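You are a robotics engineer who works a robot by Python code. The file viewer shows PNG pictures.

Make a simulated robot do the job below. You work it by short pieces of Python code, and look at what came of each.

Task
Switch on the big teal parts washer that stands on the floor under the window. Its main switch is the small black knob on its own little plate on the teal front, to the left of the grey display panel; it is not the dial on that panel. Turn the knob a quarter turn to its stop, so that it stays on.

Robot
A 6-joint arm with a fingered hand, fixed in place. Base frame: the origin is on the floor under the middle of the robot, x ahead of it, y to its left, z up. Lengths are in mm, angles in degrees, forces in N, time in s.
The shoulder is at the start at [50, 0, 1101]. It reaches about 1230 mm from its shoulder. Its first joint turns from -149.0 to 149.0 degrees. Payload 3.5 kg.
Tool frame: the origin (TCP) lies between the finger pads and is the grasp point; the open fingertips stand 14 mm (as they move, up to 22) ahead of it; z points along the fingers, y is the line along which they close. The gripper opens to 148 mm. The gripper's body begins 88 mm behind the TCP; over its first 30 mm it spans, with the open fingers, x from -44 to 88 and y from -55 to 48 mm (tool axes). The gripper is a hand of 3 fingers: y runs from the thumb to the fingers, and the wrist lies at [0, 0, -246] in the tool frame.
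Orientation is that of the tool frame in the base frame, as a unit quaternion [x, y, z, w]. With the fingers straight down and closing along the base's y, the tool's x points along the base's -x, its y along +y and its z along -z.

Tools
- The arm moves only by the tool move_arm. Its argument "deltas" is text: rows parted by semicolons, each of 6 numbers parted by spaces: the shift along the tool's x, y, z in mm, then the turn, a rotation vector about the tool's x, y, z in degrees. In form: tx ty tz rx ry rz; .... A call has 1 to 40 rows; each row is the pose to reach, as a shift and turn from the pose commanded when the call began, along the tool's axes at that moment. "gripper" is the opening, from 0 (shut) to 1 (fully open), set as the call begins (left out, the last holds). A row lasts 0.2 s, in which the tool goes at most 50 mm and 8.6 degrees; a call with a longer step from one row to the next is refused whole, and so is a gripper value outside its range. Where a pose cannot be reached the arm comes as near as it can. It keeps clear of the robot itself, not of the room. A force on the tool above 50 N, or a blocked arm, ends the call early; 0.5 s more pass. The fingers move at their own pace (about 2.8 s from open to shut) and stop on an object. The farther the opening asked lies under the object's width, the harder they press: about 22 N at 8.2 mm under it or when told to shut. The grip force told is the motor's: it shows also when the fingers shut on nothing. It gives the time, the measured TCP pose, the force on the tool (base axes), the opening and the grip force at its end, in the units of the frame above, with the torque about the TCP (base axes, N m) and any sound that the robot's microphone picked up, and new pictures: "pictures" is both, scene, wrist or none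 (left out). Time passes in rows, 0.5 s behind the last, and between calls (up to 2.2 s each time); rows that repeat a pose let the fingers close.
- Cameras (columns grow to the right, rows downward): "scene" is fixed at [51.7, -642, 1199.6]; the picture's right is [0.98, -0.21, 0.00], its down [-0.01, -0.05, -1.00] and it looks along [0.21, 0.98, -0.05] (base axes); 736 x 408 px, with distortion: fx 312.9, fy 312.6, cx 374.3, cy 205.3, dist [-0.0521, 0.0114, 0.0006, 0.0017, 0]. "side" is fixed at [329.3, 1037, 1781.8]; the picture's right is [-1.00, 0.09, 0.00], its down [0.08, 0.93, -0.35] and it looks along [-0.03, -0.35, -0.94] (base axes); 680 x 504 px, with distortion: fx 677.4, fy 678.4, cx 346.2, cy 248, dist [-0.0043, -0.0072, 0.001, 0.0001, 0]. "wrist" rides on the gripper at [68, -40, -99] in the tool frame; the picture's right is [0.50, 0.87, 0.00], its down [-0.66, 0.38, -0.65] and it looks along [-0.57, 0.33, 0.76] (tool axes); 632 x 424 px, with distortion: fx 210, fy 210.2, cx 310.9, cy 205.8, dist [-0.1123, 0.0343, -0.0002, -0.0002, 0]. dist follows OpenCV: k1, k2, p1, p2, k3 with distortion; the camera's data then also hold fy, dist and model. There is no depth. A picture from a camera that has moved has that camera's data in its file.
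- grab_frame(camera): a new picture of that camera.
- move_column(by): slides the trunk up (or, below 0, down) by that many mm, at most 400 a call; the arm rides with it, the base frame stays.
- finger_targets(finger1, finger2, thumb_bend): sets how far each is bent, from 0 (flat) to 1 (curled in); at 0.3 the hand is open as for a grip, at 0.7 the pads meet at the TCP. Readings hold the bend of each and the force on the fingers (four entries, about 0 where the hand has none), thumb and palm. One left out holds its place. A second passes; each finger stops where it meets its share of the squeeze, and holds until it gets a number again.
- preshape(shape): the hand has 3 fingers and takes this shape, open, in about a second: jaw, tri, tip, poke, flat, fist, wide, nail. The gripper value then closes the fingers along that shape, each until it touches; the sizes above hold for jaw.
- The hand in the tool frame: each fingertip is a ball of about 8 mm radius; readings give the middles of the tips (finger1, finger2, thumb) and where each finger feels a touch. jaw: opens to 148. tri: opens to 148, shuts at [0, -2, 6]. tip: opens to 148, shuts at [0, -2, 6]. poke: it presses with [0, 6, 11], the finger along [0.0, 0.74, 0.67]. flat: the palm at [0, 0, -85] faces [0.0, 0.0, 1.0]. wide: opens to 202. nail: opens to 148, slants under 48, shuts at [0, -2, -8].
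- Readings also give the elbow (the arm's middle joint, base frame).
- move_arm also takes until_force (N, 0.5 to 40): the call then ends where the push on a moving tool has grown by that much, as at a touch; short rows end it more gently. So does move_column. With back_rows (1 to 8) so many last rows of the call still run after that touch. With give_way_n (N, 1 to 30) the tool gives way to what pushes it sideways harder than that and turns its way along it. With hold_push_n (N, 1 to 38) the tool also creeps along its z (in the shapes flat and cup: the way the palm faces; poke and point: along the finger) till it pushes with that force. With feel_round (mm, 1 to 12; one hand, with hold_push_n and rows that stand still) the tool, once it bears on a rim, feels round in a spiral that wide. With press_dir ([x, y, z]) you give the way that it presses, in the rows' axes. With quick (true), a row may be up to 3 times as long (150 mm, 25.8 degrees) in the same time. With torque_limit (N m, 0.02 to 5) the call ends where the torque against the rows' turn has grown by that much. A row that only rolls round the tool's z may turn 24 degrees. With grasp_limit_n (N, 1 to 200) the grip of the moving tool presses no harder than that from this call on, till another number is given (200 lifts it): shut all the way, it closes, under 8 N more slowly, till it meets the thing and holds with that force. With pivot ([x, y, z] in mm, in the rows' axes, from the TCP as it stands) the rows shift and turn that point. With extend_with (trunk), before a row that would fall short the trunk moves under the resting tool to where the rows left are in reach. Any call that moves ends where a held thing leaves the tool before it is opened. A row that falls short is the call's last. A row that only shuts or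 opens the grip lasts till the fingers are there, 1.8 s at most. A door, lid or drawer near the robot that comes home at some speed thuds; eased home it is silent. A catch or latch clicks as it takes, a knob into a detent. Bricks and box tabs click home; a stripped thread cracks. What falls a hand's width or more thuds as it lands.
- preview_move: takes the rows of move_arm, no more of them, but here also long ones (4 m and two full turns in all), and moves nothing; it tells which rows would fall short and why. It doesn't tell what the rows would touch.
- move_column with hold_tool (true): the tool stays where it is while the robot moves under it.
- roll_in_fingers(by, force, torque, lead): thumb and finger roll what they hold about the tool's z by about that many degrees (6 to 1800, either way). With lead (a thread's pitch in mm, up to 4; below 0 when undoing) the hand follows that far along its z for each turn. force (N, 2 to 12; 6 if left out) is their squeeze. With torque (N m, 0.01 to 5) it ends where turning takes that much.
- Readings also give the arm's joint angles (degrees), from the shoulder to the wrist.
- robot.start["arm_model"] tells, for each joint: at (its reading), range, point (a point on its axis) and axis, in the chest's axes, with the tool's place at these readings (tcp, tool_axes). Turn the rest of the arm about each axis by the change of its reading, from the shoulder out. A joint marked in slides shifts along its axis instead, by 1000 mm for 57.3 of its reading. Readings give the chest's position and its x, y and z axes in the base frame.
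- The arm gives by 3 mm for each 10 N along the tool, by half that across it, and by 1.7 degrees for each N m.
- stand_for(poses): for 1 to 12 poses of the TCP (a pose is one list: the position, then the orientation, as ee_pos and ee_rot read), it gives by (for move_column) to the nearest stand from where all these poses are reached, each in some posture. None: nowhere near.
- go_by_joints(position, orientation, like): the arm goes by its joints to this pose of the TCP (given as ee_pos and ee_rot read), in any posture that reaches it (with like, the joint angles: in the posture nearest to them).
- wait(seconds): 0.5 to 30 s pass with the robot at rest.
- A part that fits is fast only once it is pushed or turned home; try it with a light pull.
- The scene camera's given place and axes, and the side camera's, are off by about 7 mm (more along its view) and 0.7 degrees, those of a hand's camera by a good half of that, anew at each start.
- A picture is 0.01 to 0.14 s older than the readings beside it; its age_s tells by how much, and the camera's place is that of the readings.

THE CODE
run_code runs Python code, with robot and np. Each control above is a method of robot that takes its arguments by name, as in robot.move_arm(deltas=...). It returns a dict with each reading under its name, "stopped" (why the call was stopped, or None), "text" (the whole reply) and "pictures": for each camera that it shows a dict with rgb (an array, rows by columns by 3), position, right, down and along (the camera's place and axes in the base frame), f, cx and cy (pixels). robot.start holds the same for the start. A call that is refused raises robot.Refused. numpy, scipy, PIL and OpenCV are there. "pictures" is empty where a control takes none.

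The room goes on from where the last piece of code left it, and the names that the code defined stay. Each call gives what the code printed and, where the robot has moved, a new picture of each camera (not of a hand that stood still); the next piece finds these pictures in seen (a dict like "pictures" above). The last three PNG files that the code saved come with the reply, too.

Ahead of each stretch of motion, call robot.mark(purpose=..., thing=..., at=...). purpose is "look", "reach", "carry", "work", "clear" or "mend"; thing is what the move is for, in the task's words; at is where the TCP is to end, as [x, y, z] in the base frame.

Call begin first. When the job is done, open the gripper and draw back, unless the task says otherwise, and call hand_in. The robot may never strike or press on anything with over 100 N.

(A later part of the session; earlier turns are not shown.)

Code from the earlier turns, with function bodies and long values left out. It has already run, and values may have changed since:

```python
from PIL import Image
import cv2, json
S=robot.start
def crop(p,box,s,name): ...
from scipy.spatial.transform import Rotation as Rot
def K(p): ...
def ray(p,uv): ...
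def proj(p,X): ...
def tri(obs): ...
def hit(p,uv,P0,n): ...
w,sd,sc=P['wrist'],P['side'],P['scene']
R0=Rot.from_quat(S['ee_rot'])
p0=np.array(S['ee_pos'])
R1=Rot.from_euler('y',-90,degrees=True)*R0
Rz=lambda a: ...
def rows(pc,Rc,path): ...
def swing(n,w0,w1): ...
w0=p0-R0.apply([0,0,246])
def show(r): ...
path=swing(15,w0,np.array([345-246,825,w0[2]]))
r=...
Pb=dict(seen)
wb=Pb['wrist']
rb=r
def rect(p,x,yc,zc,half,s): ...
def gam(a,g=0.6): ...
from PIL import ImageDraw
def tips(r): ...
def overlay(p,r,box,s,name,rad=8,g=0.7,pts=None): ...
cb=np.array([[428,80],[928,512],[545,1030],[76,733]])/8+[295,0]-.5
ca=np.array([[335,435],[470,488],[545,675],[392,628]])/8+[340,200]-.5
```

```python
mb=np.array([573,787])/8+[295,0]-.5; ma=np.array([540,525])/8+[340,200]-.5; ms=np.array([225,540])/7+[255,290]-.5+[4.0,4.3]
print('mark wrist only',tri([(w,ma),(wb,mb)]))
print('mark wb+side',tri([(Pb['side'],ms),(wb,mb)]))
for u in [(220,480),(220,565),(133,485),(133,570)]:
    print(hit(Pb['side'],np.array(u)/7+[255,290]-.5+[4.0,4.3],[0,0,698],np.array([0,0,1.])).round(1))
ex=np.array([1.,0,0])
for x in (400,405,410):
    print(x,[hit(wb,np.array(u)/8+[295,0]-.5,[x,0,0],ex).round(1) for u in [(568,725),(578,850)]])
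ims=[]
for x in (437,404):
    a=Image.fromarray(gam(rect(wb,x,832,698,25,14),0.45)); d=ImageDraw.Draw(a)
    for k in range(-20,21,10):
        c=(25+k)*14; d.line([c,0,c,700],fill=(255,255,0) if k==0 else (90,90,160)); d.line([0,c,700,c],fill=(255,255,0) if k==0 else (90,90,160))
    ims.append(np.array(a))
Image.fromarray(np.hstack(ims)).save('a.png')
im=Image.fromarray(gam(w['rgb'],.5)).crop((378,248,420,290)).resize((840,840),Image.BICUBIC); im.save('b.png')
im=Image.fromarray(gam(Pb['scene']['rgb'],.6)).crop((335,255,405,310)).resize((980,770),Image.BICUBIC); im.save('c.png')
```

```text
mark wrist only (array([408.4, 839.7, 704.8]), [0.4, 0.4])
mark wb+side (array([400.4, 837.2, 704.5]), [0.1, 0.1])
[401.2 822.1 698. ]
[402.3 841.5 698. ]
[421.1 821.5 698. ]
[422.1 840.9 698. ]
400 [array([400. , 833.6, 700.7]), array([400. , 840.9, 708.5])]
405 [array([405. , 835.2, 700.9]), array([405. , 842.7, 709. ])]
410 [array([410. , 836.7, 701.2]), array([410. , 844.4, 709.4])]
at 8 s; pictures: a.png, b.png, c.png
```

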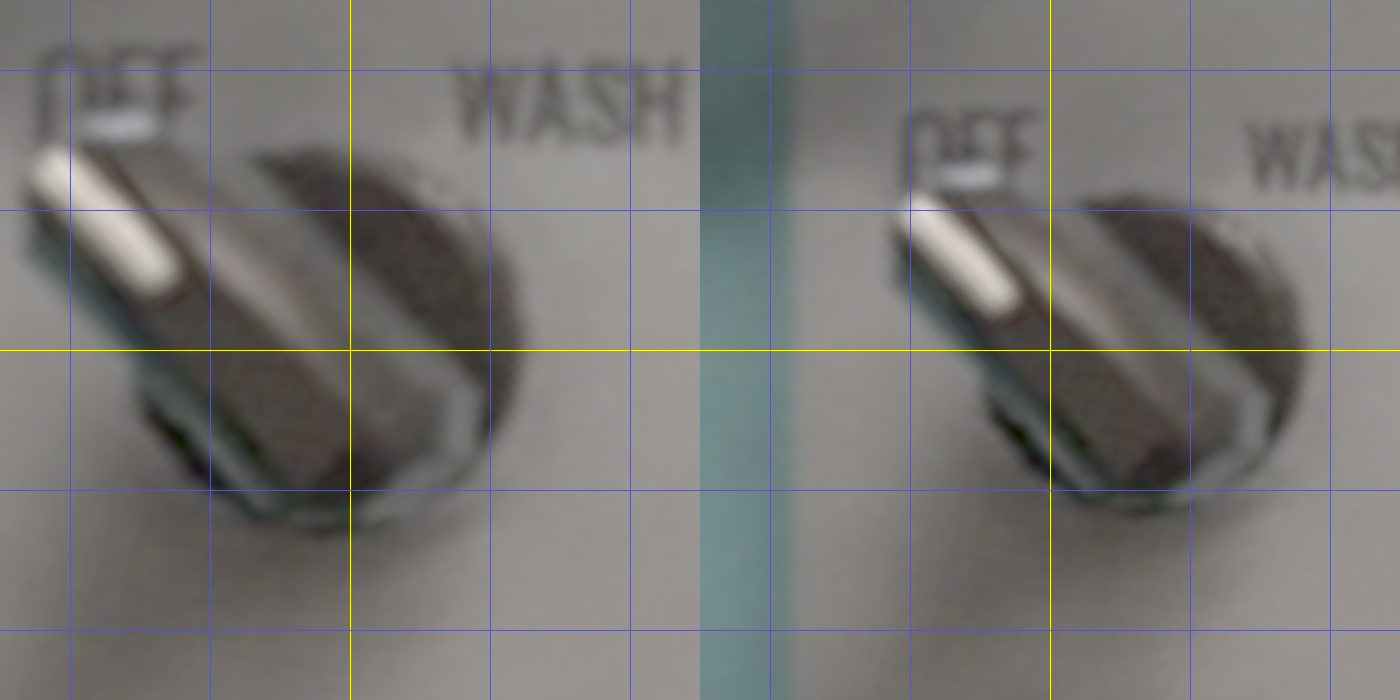

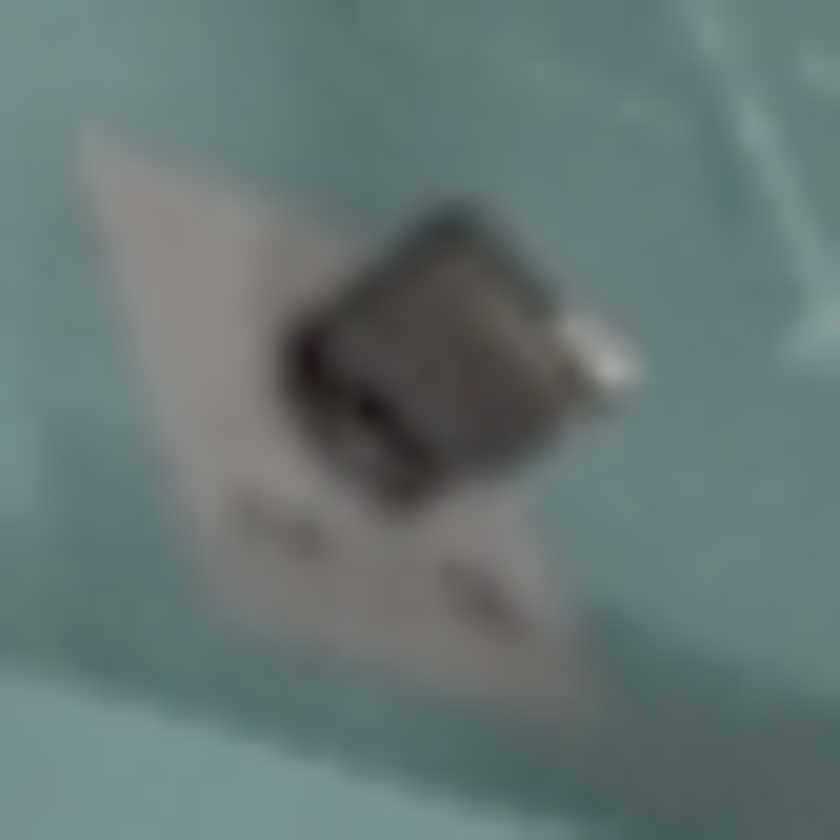

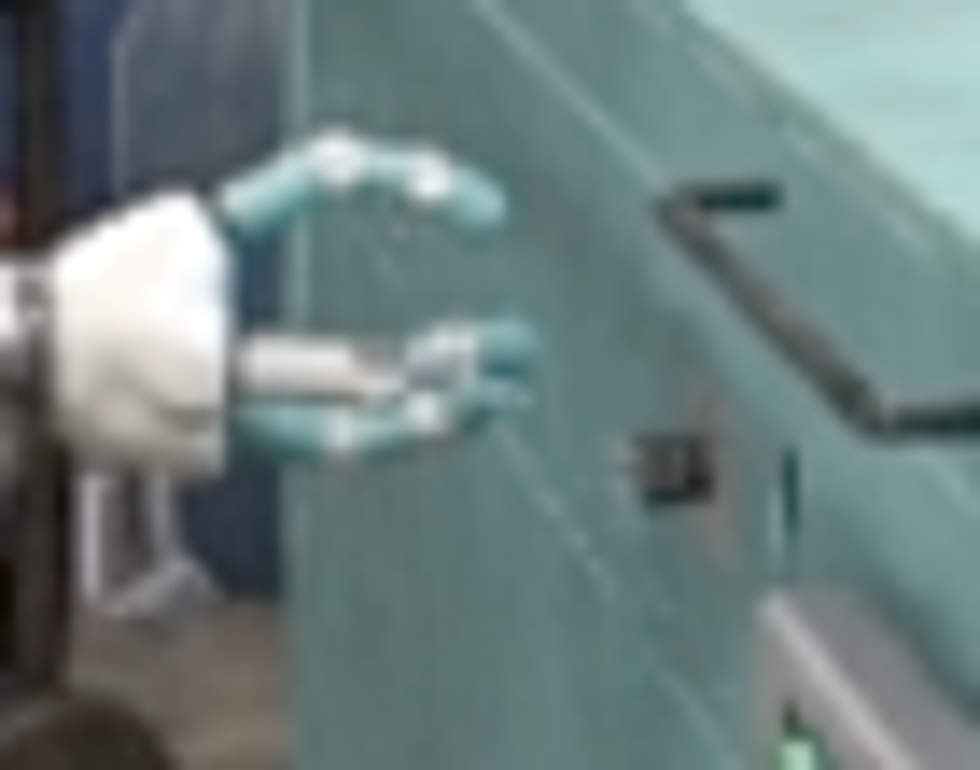

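```python
robot.mark(purpose='reach',thing='main switch knob of the parts washer',at=[345,825,698])
r=robot.move_column(by=-64); show(r); rc=r
wc=robot.grab_frame(camera='wrist')['pictures']['wrist']
print({k:v for k,v in wc.items() if k!='rgb'})
u=proj(wc,[435,832,698])[0].round().astype(int); print(u)
boxc=(u[0]-60,u[1]-60,u[0]+60,u[1]+60); print(boxc)
Image.fromarray(gam(wc['rgb'],.6)).crop(boxc).resize((960,960),Image.BICUBIC).save('a.png')
```

```text
stopped None
t 9.3
ee_pos [345.9, 825.3, 697.8]
ee_rot [0.0, 0.707, 0.002, 0.707]
contact_force [0.3, 0.3, 0.2]
torque [-0.01, -0.02, 0.0]
opening 53.9
finger_force 0.1
finger forces [0.0, 0.1, 0.0, 0.0, 0.0, 0.0]
fingertips [[28.9, 17.0, 5.8], [-30.1, 17.4, 6.0], [0.3, -33.8, 5.3]]
joint angles [-86.6, 0.0, 10.4, 11.6, -90.0, -86.4, 0.2]
chest position [-0.5, 0.8, 698.4]
{'position': array([244.7, 785.2, 630.3]), 'right': array([-0.005 ,  0.8682, -0.4962]), 'down': array([-0.6545,  0.3723,  0.658 ]), 'along': array([0.7559, 0.328 , 0.5665]), 'f': 210.0, 'cx': 310.9, 'cy': 205.8, 'fy': 210.2, 'dist': array([-0.1123,  0.0343, -0.0002, -0.0002,  0.    ]), 'model': 'radial', 'age_s': 0.046}
[317 140]
(np.int64(257), np.int64(80), np.int64(377), np.int64(200))
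at 9 s; pictures: scene, wrist, side, a.png
```

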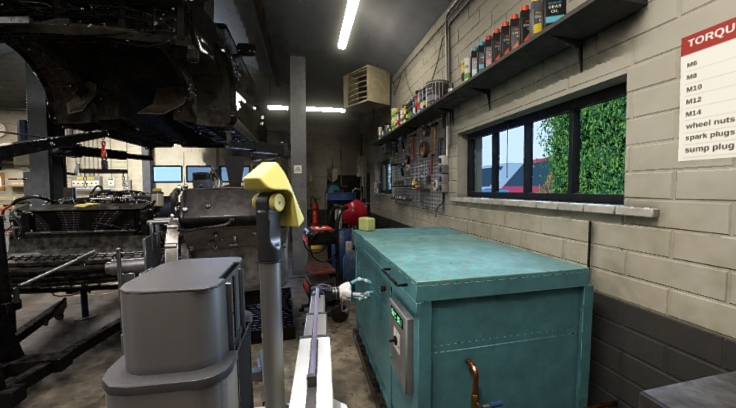

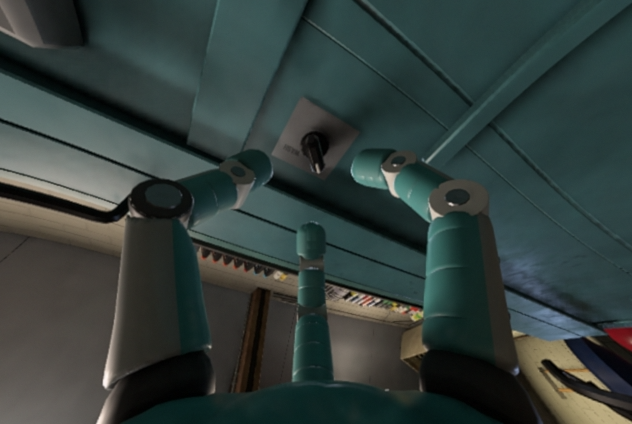

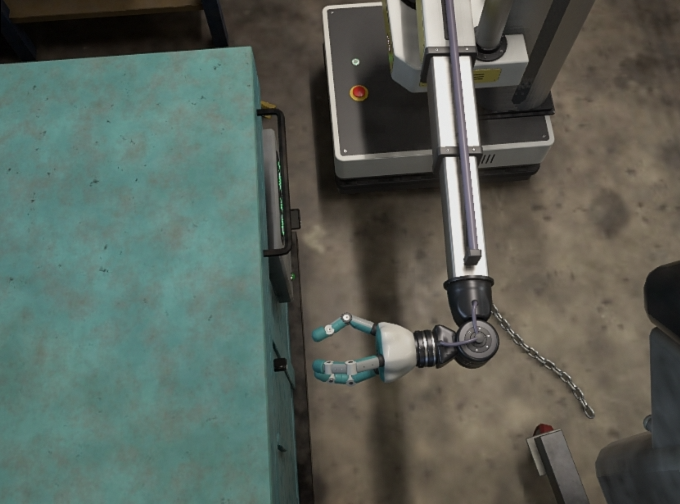

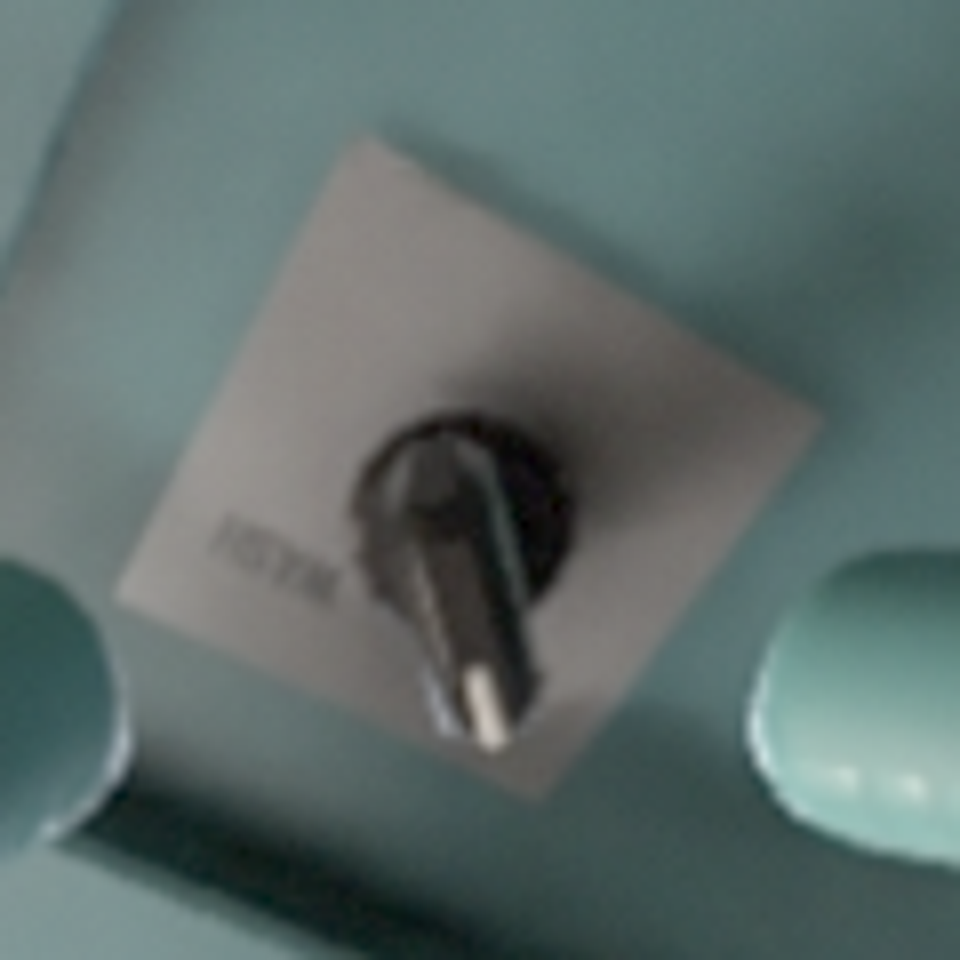

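```python
cc=np.array([[362,128],[828,418],[538,806],[112,598]])/8+boxc[:2]-.5
C=[]
for a,b,c in zip(ca,cb,cc):
    t2=tri([(wb,b),(wc,c)]); t3=tri([(w,a),(wb,b),(wc,c)]); print(t2,t3); C.append(t2[0])
print(np.mean(C,0))
for b,c in [((568,725),(475,662)),((578,850),(496,752))]:
    print(tri([(wb,np.array(b)/8+[295,0]-.5),(wc,np.array(c)/8+boxc[:2]-.5)]))
sc2=seen['side']
overlay(sc2,rc,(255,300,395,410),7,'b.png')
ims=[]
for x in (431,403):
    a=Image.fromarray(gam(rect(wc,x,831,698,25,14),0.45)); d=ImageDraw.Draw(a)
    for k in range(-20,21,10):
        c=(25+k)*14; d.line([c,0,c,700],fill=(255,255,0) if k==0 else (90,90,160)); d.line([0,c,700,c],fill=(255,255,0) if k==0 else (90,90,160))
    ims.append(np.array(a))
Image.fromarray(np.hstack(ims)).save('a.png')
```

```text
(array([425. , 799.8, 668.1]), [0.4, 0.4]) (array([436.3, 800.7, 668.8]), [0.9, 2.3, 1.7])
(array([425.5, 858.7, 669. ]), [0.2, 0.2]) (array([437.6, 862.1, 668.6]), [3.2, 1.9, 3.0])
(array([422.4, 857.2, 727.4]), [0.5, 0.5]) (array([434.8, 861.3, 731.3]), [2.0, 2.0, 2.4])
(array([421.9, 798.8, 726.7]), [0.7, 0.7]) (array([435.2, 799.8, 731.7]), [0.8, 2.5, 2.1])
[423.7   828.625 697.8  ]
(array([394.2, 831.2, 700.4]), [0.6, 0.6])
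(array([392.9, 837.9, 707.7]), [0.4, 0.4])
at 9 s; pictures: b.png, a.png
```

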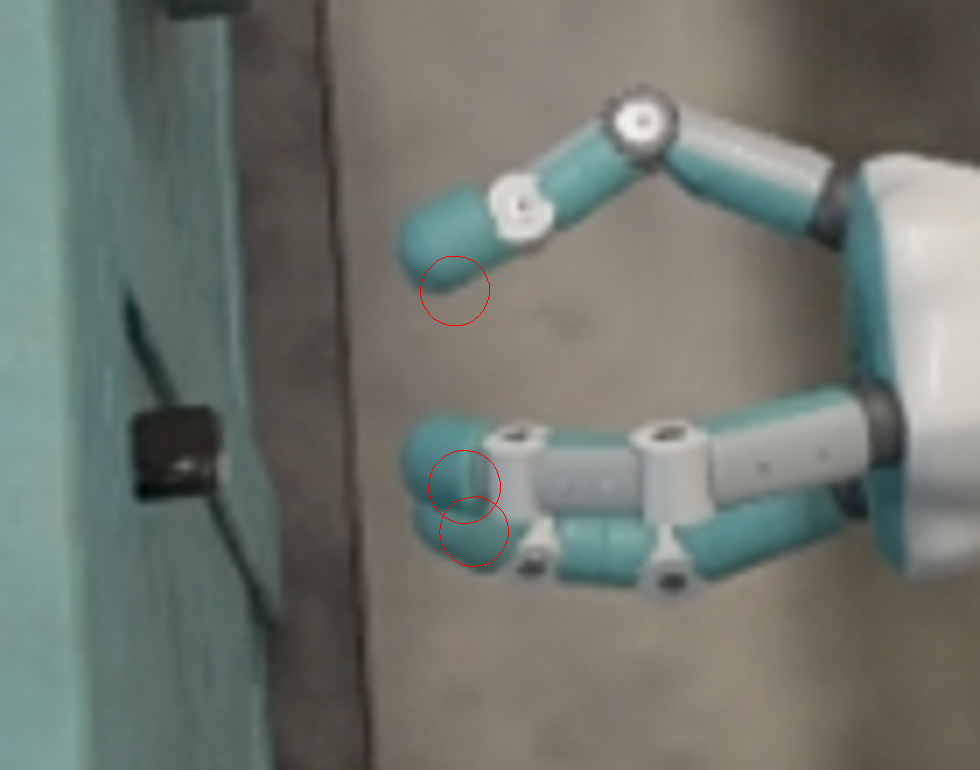

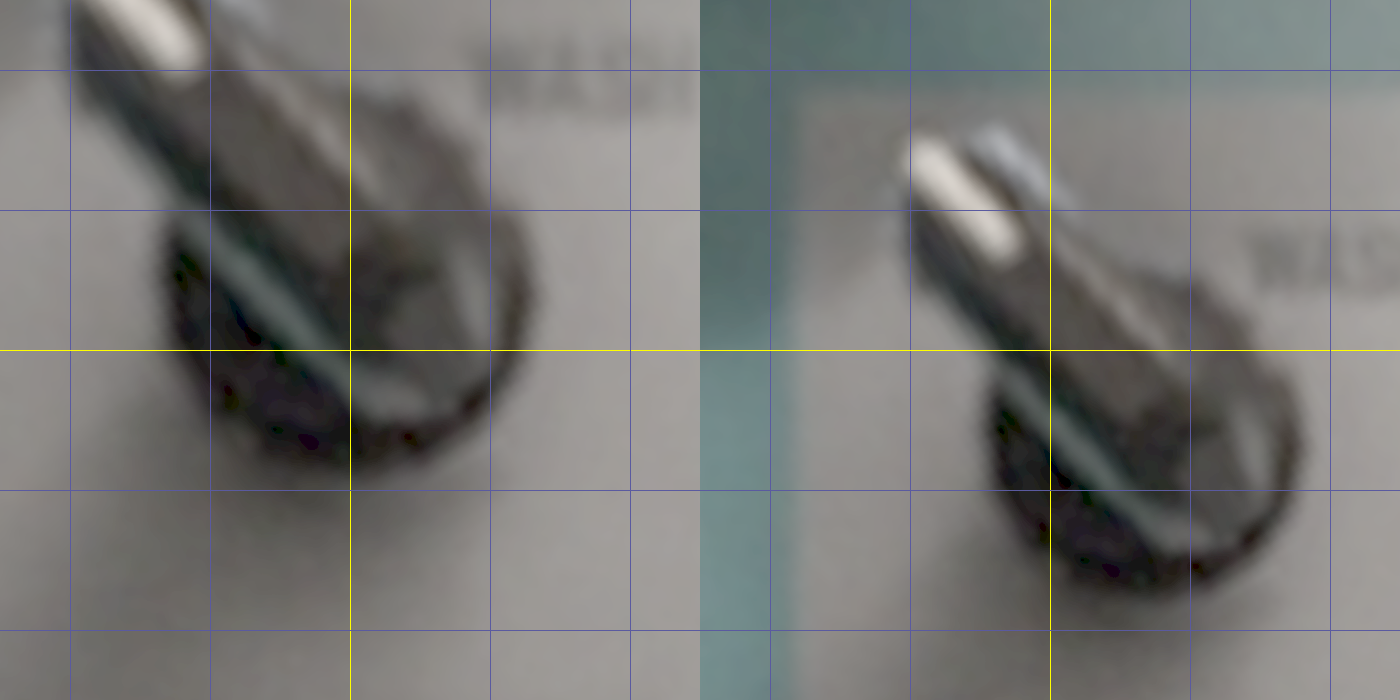

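```python
robot.mark(purpose='reach',thing='main switch knob of the parts washer',at=[404,830,698])
pc=np.array([345.,825,698]); path=[]
n=8
for i in range(1,n+1):
    s=i/n; e=0.5*s+0.5*(3*s*s-2*s**3); l=min(1,s/0.75); l=0.5*l+0.5*(3*l*l-2*l**3)
    path.append((pc+[59*e,5.3*l,0],R1*Rz(45*e)))
d=rows(pc,R1,path); print(robot.preview_move(deltas=d)['text'])
r=robot.move_arm(deltas=d,gripper=0.28,until_force=8,pictures='both'); print(r['text']); rd=r
wd=r['pictures']['wrist']; sdd=robot.grab_frame(camera='side')['pictures']['side']
overlay(wd,rd,(235,120,395,270),6,'a.png',pts=np.array([[400,830.3,698],[430,830.3,698]]))
overlay(sdd,rd,(245,310,385,420),7,'b.png')
```

```text
every row is in reach
fingertips at the last pose, as now bent (base frame): [[410.0, 863.0, 688.0], [410.0, 821.0, 731.0], [410.0, 806.0, 673.0]]
t: 12.2
ee_pos: [404.6, 829.2, 696.0]
ee_rot: [0.271, 0.652, 0.271, 0.654]
contact_force: [0.5, -0.5, 0.6]
torque: [-0.01, 0.02, 0.01]
opening: 40.4
finger_force: 0.0
shape: jaw
bend: [0.59, 0.59, 0.59]
finger forces: [0.0, 0.0, 0.0, 0.1, 0.1, 0.1]
fingertips: [[25.1, 14.2, 6.0], [-24.4, 13.8, 6.4], [-1.0, -28.9, 5.3]]
joint angles: [-82.6, 0.0, 10.8, 12.0, -90.1, -82.6, 45.1]
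elbow: [145.6, 729.2, 699.1]
joints allow a turn about the tool's z of: [120.0, -210.0]
trunk travel left (down, up): [-212.0, 758.0]
chest position: [0.2, 0.1, 696.0]
chest axes: [[1.0, 0.0, 0.0], [0.0, 1.0, -0.0002], [0.0, 0.0002, 1.0]]
at 12 s; pictures: scene, wrist, side, a.png, b.png
```

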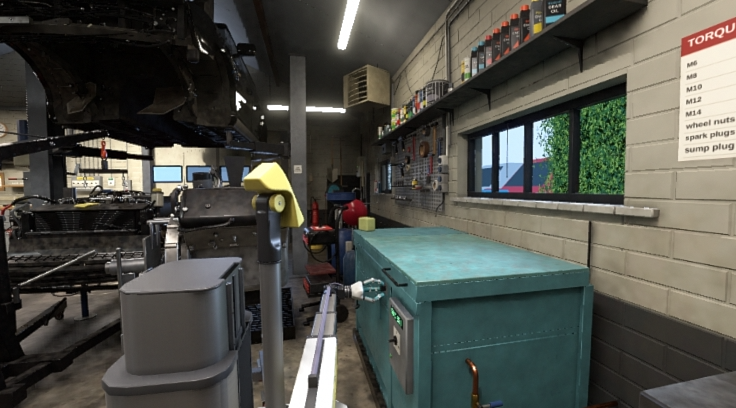

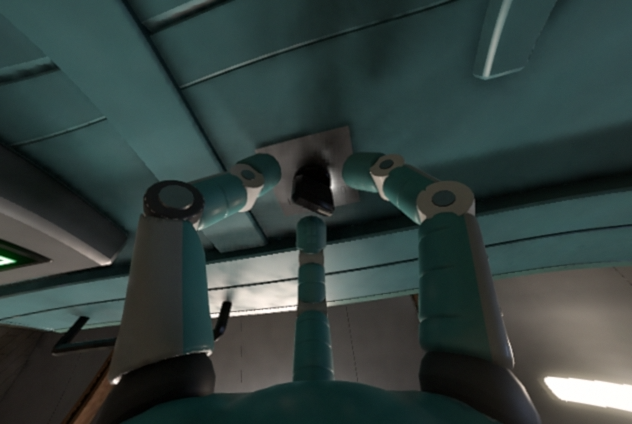

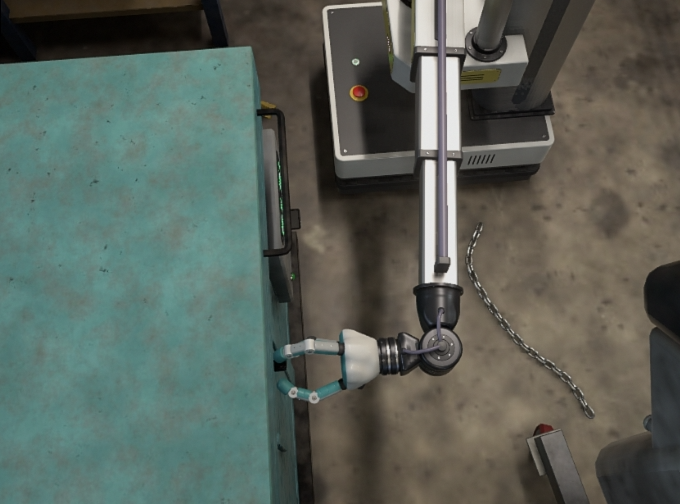

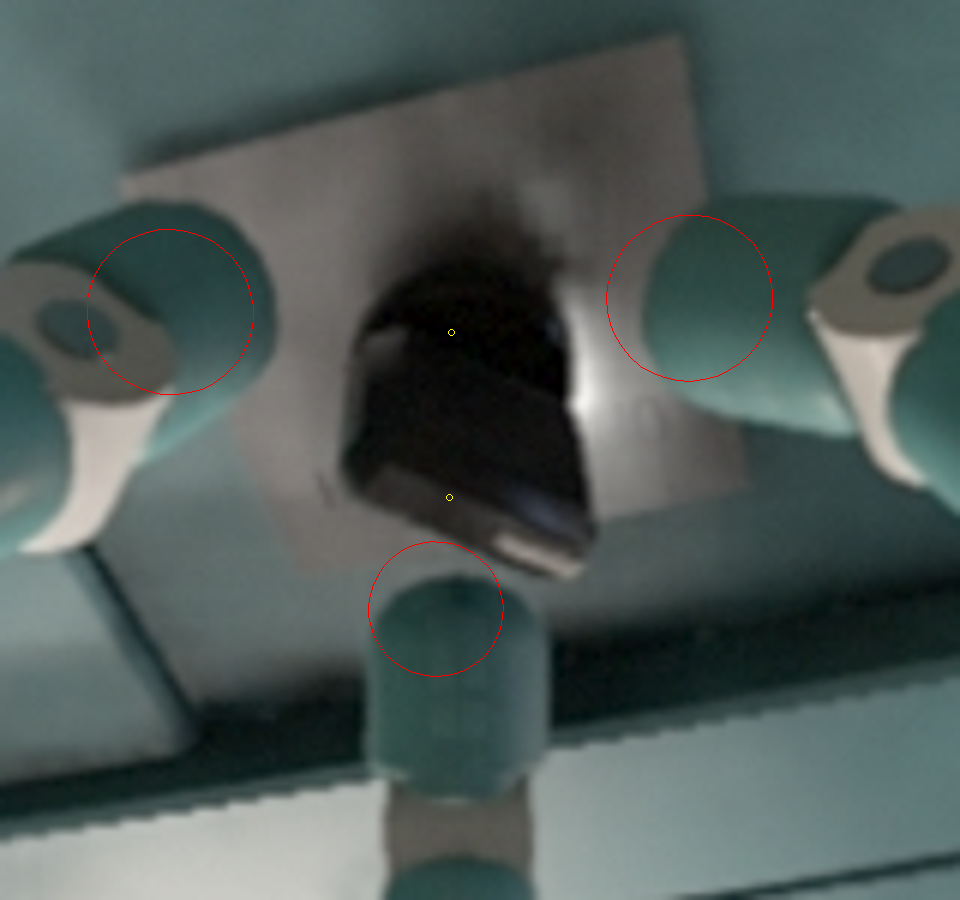

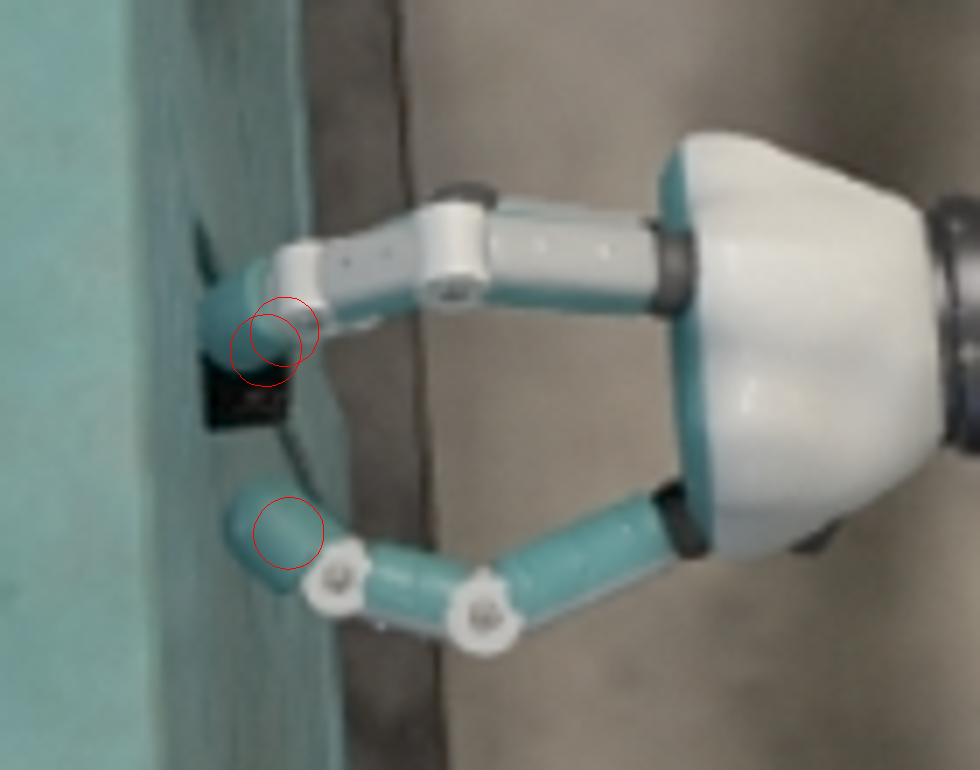

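```python
from scipy.optimize import least_squares
def toolcam(p):
    al=np.array([-0.5668,0.3266,0.7564]); ri=np.array([0.4995,0.8663,0]); dn=np.cross(al,ri)
    return dict(p,position=np.array([68.6,-40.3,-99.6]),right=ri,down=dn,along=al)
cd=np.array([[116,178],[683,33],[753,486],[302,574]])/6+[235,120]-.5
def platefit(p,c,size=60):
    tc=toolcam(p); h=size/2
    M=np.array([[h,-h,0],[h,h,0],[-h,h,0],[-h,-h,0]])
    f=lambda v:(proj(tc,Rz(v[3]).apply(M)+v[:3])-c).ravel()
    s=least_squares(f,[0,0,50,0]); return s.x.round(1),np.abs(s.fun).max().round(2)
for sz in (59,60,61,62):
    print(sz,platefit(wb,cb,sz),platefit(wc,cc,sz),platefit(wd,cd,sz))
tc=toolcam(wd)
for z in (-7,-5,-3):
    print(z,[hit(tc,np.array(u)/6+[235,120]-.5,[0,0,z],np.array([0,0,1.])).round(1) for u in [(497,540),(578,573)]])
```

```text
59 (array([63.5,  2.9, 81.5,  0.5]), np.float64(0.53)) (array([ 0.9,  2. , 79.1,  0.5]), np.float64(0.54)) (array([  0.8,  -0.6,  21.2, -44.7]), np.float64(0.34))
60 (array([63.4,  3.6, 84.5,  0.5]), np.float64(0.53)) (array([-0.3,  2.7, 82.2,  0.5]), np.float64(0.54)) (array([ -0.3,   0.1,  23.2, -44.7]), np.float64(0.34))
61 (array([63.3,  4.3, 87.6,  0.5]), np.float64(0.53)) (array([-1.4,  3.5, 85.2,  0.5]), np.float64(0.54)) (array([ -1.5,   0.8,  25.3, -44.7]), np.float64(0.34))
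62 (array([63.2,  5.1, 90.7,  0.5]), np.float64(0.53)) (array([-2.6,  4.2, 88.2,  0.5]), np.float64(0.54)) (array([ -2.6,   1.4,  27.3, -44.7]), np.float64(0.34))
-7 [array([-1.4,  4.4, -7. ]), array([-1.1, 13.8, -7. ])]
-5 [array([-2.9,  5.4, -5. ]), array([-2.6, 15. , -5. ])]
-3 [array([-4.4,  6.4, -3. ]), array([-4.1, 16.2, -3. ])]
at 12 s; pictures: none, as the robot has not moved
```

```python
robot.mark(purpose='reach',thing='main switch knob of the parts washer',at=[404,830,698])
r=robot.move_arm(deltas='0 0 0 0 0 0',gripper=0,pictures='both'); print(r['text']); re_=r
we=r['pictures']['wrist']
Image.fromarray(gam(we['rgb'],.55)).crop((235,120,395,270)).resize((960,900),Image.BICUBIC).save('a.png')
```

```text
t: 13.8
ee_pos: [404.9, 828.9, 696.0]
ee_rot: [0.272, 0.653, 0.269, 0.654]
contact_force: [0.4, -1.6, 0.2]
mean force: [-0.12, -0.11, 0.07]
torque: [0.03, 0.01, 0.02]
opening: 13.3
finger_force: 15.3
shape: jaw
bend: [0.69, 0.66, 0.65]
finger forces: [6.5, 7.5, 0.0, 0.1, 7.5, 0.0]
fingertips: [[8.6, 5.0, 5.2], [-12.9, 7.2, 6.0], [-0.2, -16.9, 6.2]]
touch: [[3.5, 5.2, 6.2], [-7.8, 6.5, 5.8], [0.5, -11.1, 5.6]]
joint angles: [-82.5, 0.0, 10.8, 12.0, -90.1, -82.6, 45.0]
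elbow: [145.6, 729.2, 699.1]
joints allow a turn about the tool's z of: [120.0, -210.0]
trunk travel left (down, up): [-212.0, 758.0]
chest position: [0.2, -0.0, 696.0]
chest axes: [[1.0, -0.0001, -0.0001], [0.0001, 1.0, -0.0002], [0.0001, 0.0002, 1.0]]
at 14 s; pictures: scene, wrist, side, a.png
```

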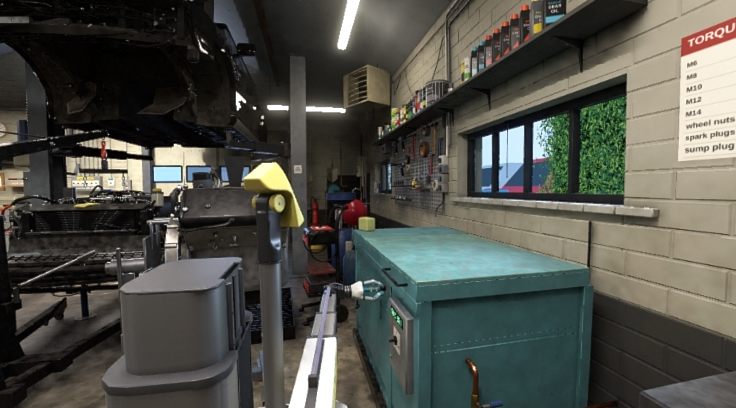

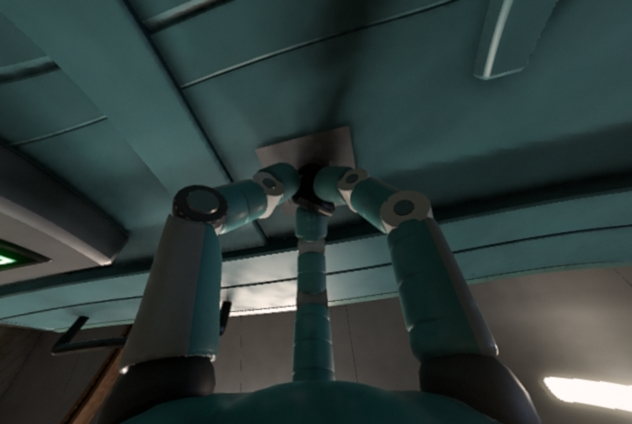

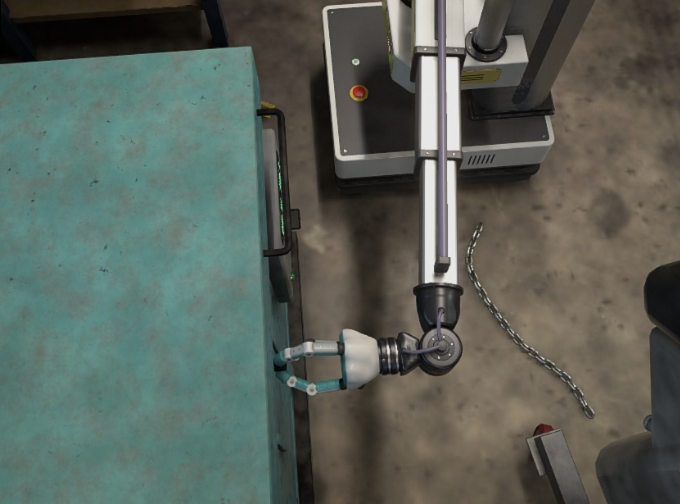

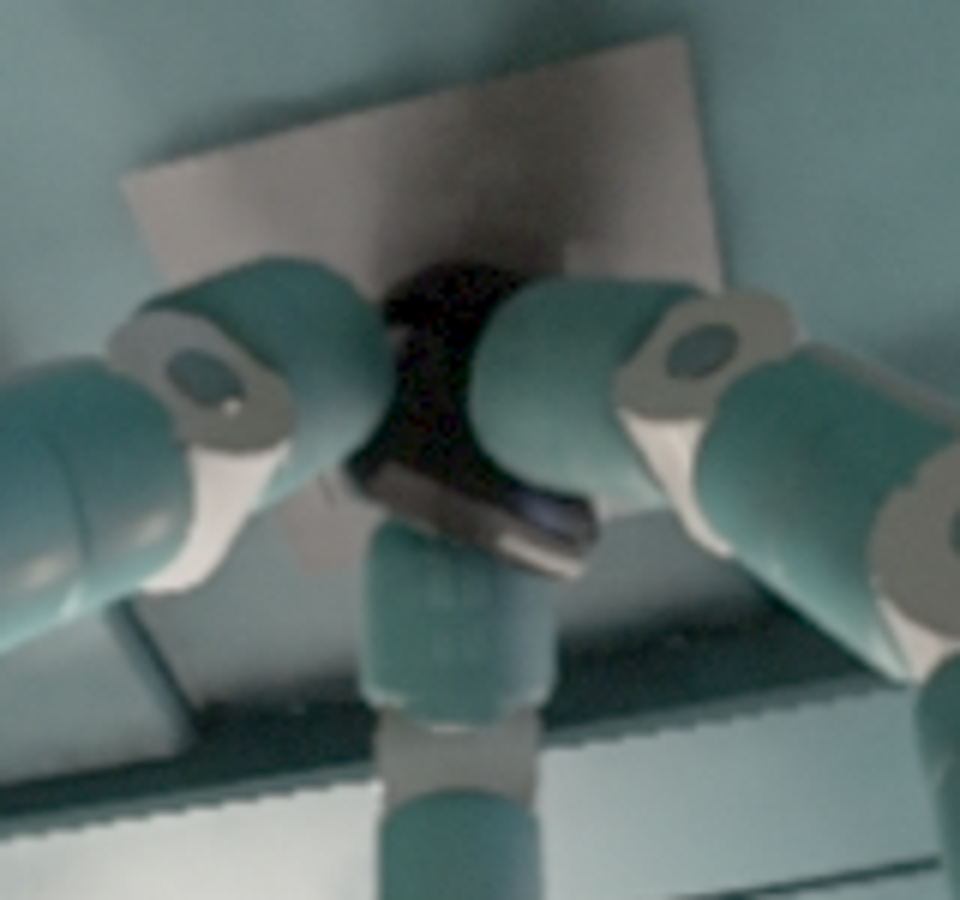

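```python
piv=np.array([-1.5,0.8,0])
def turnrows(angs): return '; '.join(' '.join('%.2f'%x for x in np.r_[piv-Rz(a).apply(piv),0,0,a]) for a in angs)
angs=[4,10,17,24,31,38,45,52,59,66,72,78,83,87,90,93,96]
d=turnrows(angs); pv=robot.preview_move(deltas=d)['text']; print(pv)
if 'every row' in pv:
    robot.mark(purpose='work',thing='main switch knob of the parts washer',at=[404,831,700])
    r=robot.move_arm(deltas=d,torque_limit=0.4,pictures='both'); print(r['text']); rf=r
    wf=r['pictures']['wrist']
    Image.fromarray(gam(wf['rgb'],.55)).crop((235,120,395,270)).resize((960,900),Image.BICUBIC).save('a.png')
```

```text
every row is in reach
fingertips at the last pose, as now bent (base frame): [[410.0, 833.0, 710.0], [410.0, 817.0, 694.0], [410.0, 844.0, 689.0]]
t: 17.7
ee_pos: [405.2, 833.2, 698.5]
ee_rot: [0.663, 0.236, 0.67, 0.235]
contact_force: [3.7, 2.1, 1.5]
torque: [-0.04, -0.04, -0.01]
opening: 13.2
finger_force: 21.8
shape: jaw
bend: [0.69, 0.67, 0.65]
finger forces: [21.4, 17.2, 0.1, 0.0, 18.6, 0.0]
fingertips: [[8.6, 3.4, 6.0], [-11.2, 7.2, 5.4], [0.3, -15.0, 5.3]]
touch: [[5.1, 3.6, 5.9], [-6.4, 7.1, 6.3], [1.2, -10.5, 5.2]]
joint angles: [-82.5, 0.0, 10.9, 12.0, -90.5, -82.2, 141.1]
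elbow: [145.6, 731.3, 695.3]
joints allow a turn about the tool's z of: [0.0, 0.0]
trunk travel left (down, up): [-212.0, 758.0]
chest position: [0.3, -0.0, 696.0]
chest axes: [[1.0, -0.0001, -0.0001], [0.0001, 1.0, -0.0002], [0.0001, 0.0002, 1.0]]
heard: click
at 18 s; pictures: scene, wrist, side, a.png
```

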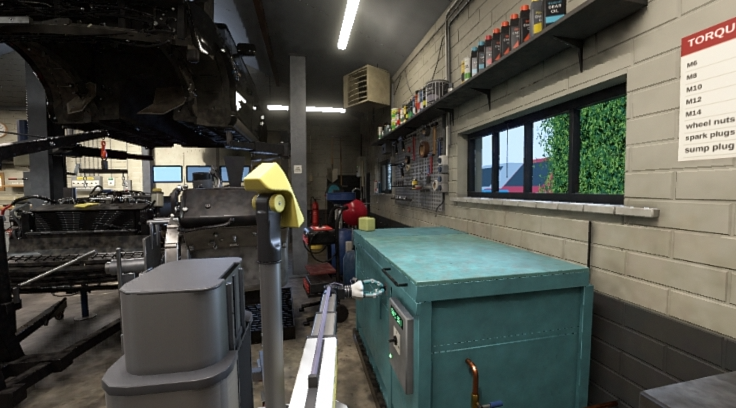

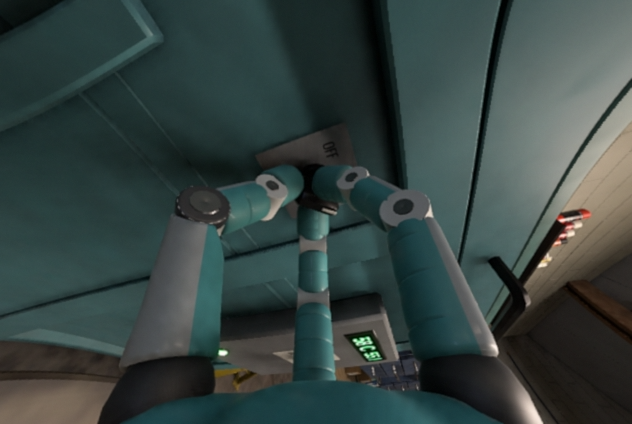

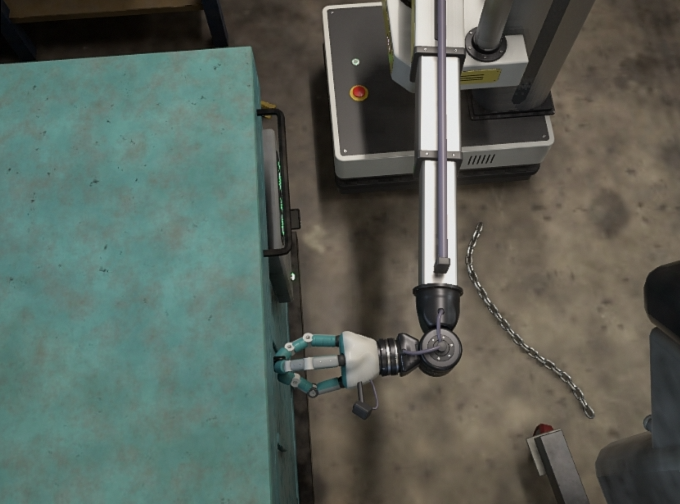

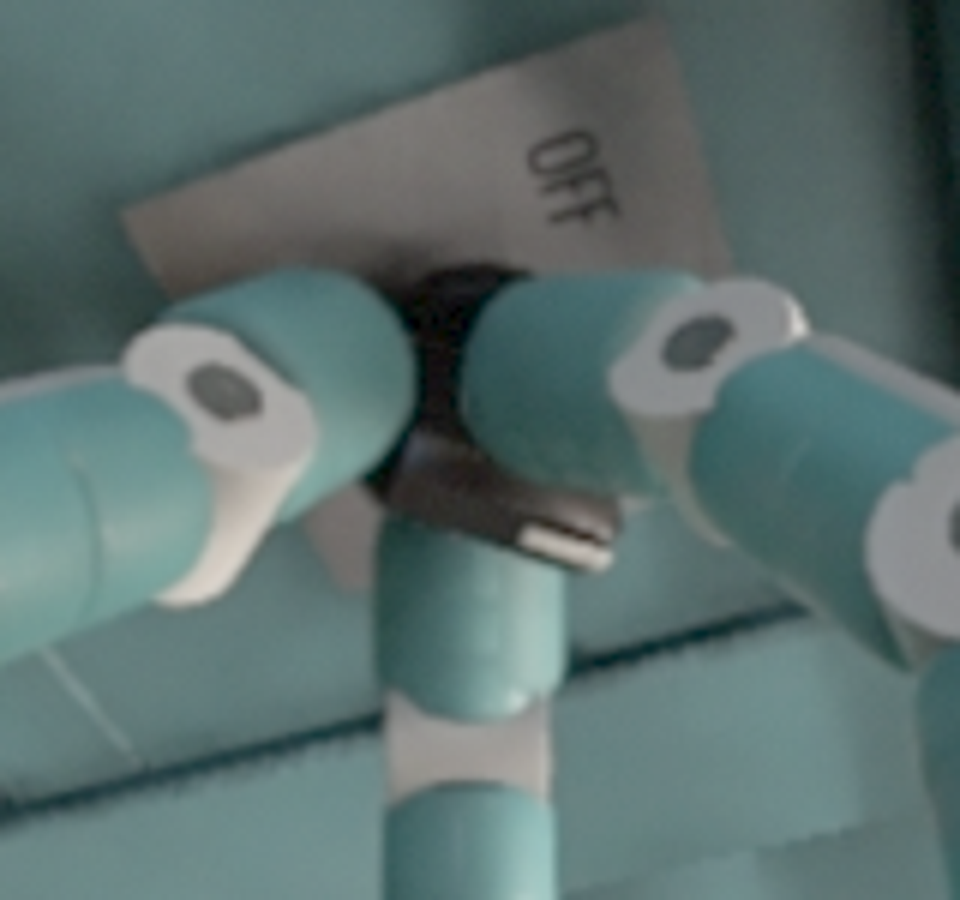

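```python
def pointer(p,z):
    tc=toolcam(p); s=20; g=(np.arange(60*s)+.5)/s-30
    X,Y=np.meshgrid(g,g)
    uv=proj(tc,np.c_[X.ravel(),Y.ravel(),np.full(X.size,z)]).reshape(*X.shape,2).astype(np.float32)
    im=cv2.remap(p['rgb'],uv[...,0],uv[...,1],cv2.INTER_CUBIC); return im,X,Y
outs=[]
for p in (wd,wf):
    im,X,Y=pointer(p,-7); outs.append(gam(im,.5)[300:1100,300:900])
    R_=im[...,0].astype(float); m=(abs(X+1)<4)&(Y>2)&(Y<17); th=0.55*R_[m].max(); m&=(R_>th)
    pts=np.c_[X[m],Y[m]]; c=pts.mean(0); v=np.linalg.svd(pts-c,full_matrices=False)[2][0]; v*=np.sign(v[1])
    print(c.round(1),np.degrees(np.arctan2(-v[0],v[1])).round(1))
Image.fromarray(np.hstack(outs)).save('a.png')
tc=toolcam(wf); ez=np.array([0,0,1.])
a,b=[hit(tc,np.array(u)/6+[235,120]-.5,[0,0,23],ez) for u in [(119,212),(657,15)]]
print(a,b,np.linalg.norm(a-b),np.degrees(np.arctan2(*(b-a)[[1,0]])))
a,b=[hit(tc,u,[0,0,23],ez) for u in cd[:2]]
print(a,b,np.linalg.norm(a-b),np.degrees(np.arctan2(*(b-a)[[1,0]])))
```

```text
[-1.4  9.6] -3.9
[-0.6 11.4] -57.5
[ -3.85539913 -40.70842198  23.        ] [42.23974583 -2.8579628  23.        ] 59.64410825076006 39.39070647312534
[ -0.24730887 -42.40274362  23.        ] [42.08782457  0.37214548 23.        ] 60.18267741334859 45.296039391992444
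at 18 s; pictures: a.png
```

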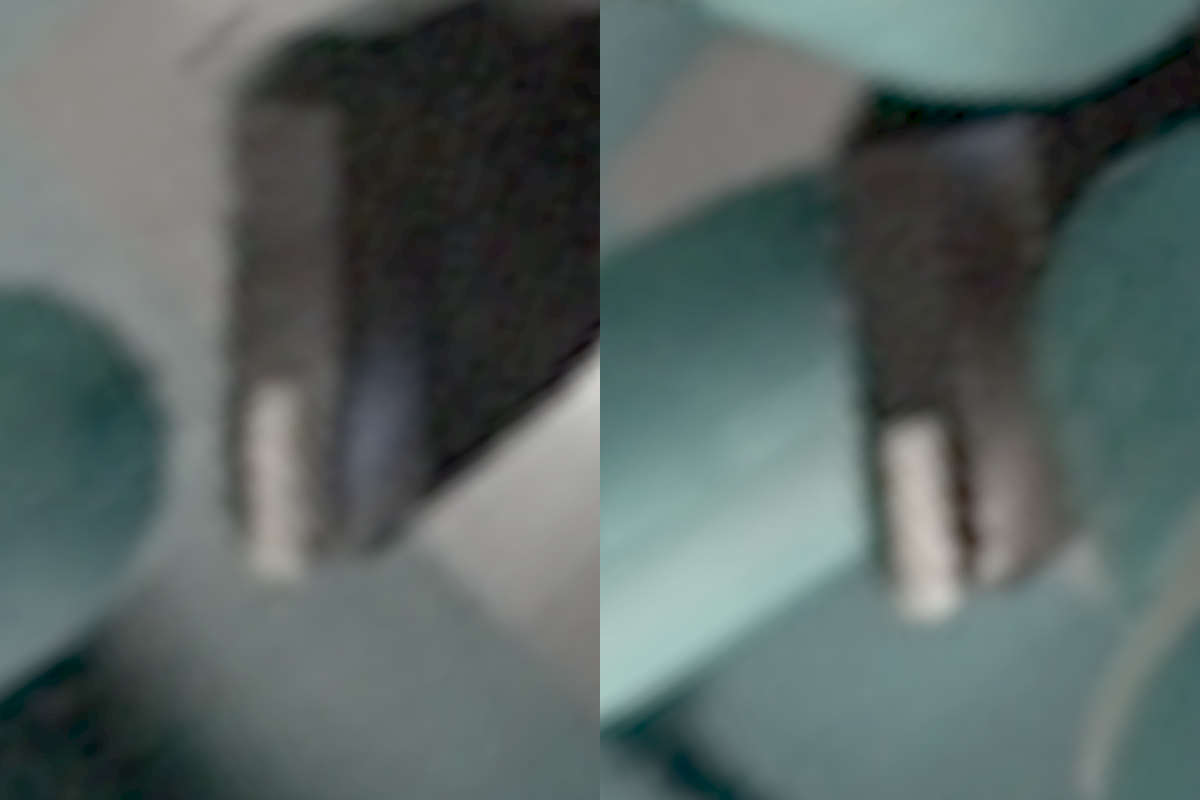

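```python
robot.mark(purpose='clear',thing='main switch knob of the parts washer',at=[320,832,698])
d='; '.join('0 0 %g 0 0 0'%z for z in (0,0,-2,-10,-26,-46,-65,-78,-85))
r=robot.move_arm(deltas=d,gripper=1,pictures='both'); print(r['text']); rg=r
wg=robot.grab_frame(camera='wrist')['pictures']['wrist']
Image.fromarray(gam(rect(wg,427.5,830,698,50,9),.55)).save('a.png')
s2=robot.grab_frame(camera='scene')['pictures']['scene']
Image.fromarray(np.hstack([cv2.resize(p['rgb'][260:400,350:440],None,fx=6,fy=6,interpolation=cv2.INTER_CUBIC) for p in (sc,s2)])).save('b.png')
```

```text
t: 23.3
ee_pos: [317.1, 832.6, 697.0]
ee_rot: [0.665, 0.237, 0.668, 0.236]
contact_force: [0.8, -0.3, 0.4]
torque: [-0.02, 0.01, 0.02]
opening: 147.6
finger_force: 0.0
shape: jaw
bend: [0.3, 0.3, 0.3]
finger forces: [0.1, 0.1, 0.0, 0.1, 0.0, 0.0]
fingertips: [[70.9, 40.8, 6.1], [-70.9, 40.8, 6.3], [0.0, -82.2, 5.1]]
joint angles: [-88.4, 0.0, 10.7, 11.7, -90.2, -88.3, 141.0]
elbow: [69.8, 730.2, 697.5]
joints allow a turn about the tool's z of: [0.0, 0.0]
trunk travel left (down, up): [-212.0, 758.0]
chest position: [0.2, -0.0, 696.0]
chest axes: [[1.0, 0.0002, 0.0], [-0.0002, 1.0, -0.0002], [0.0, 0.0002, 1.0]]
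at 23 s; pictures: scene, wrist, side, a.png, b.png
```

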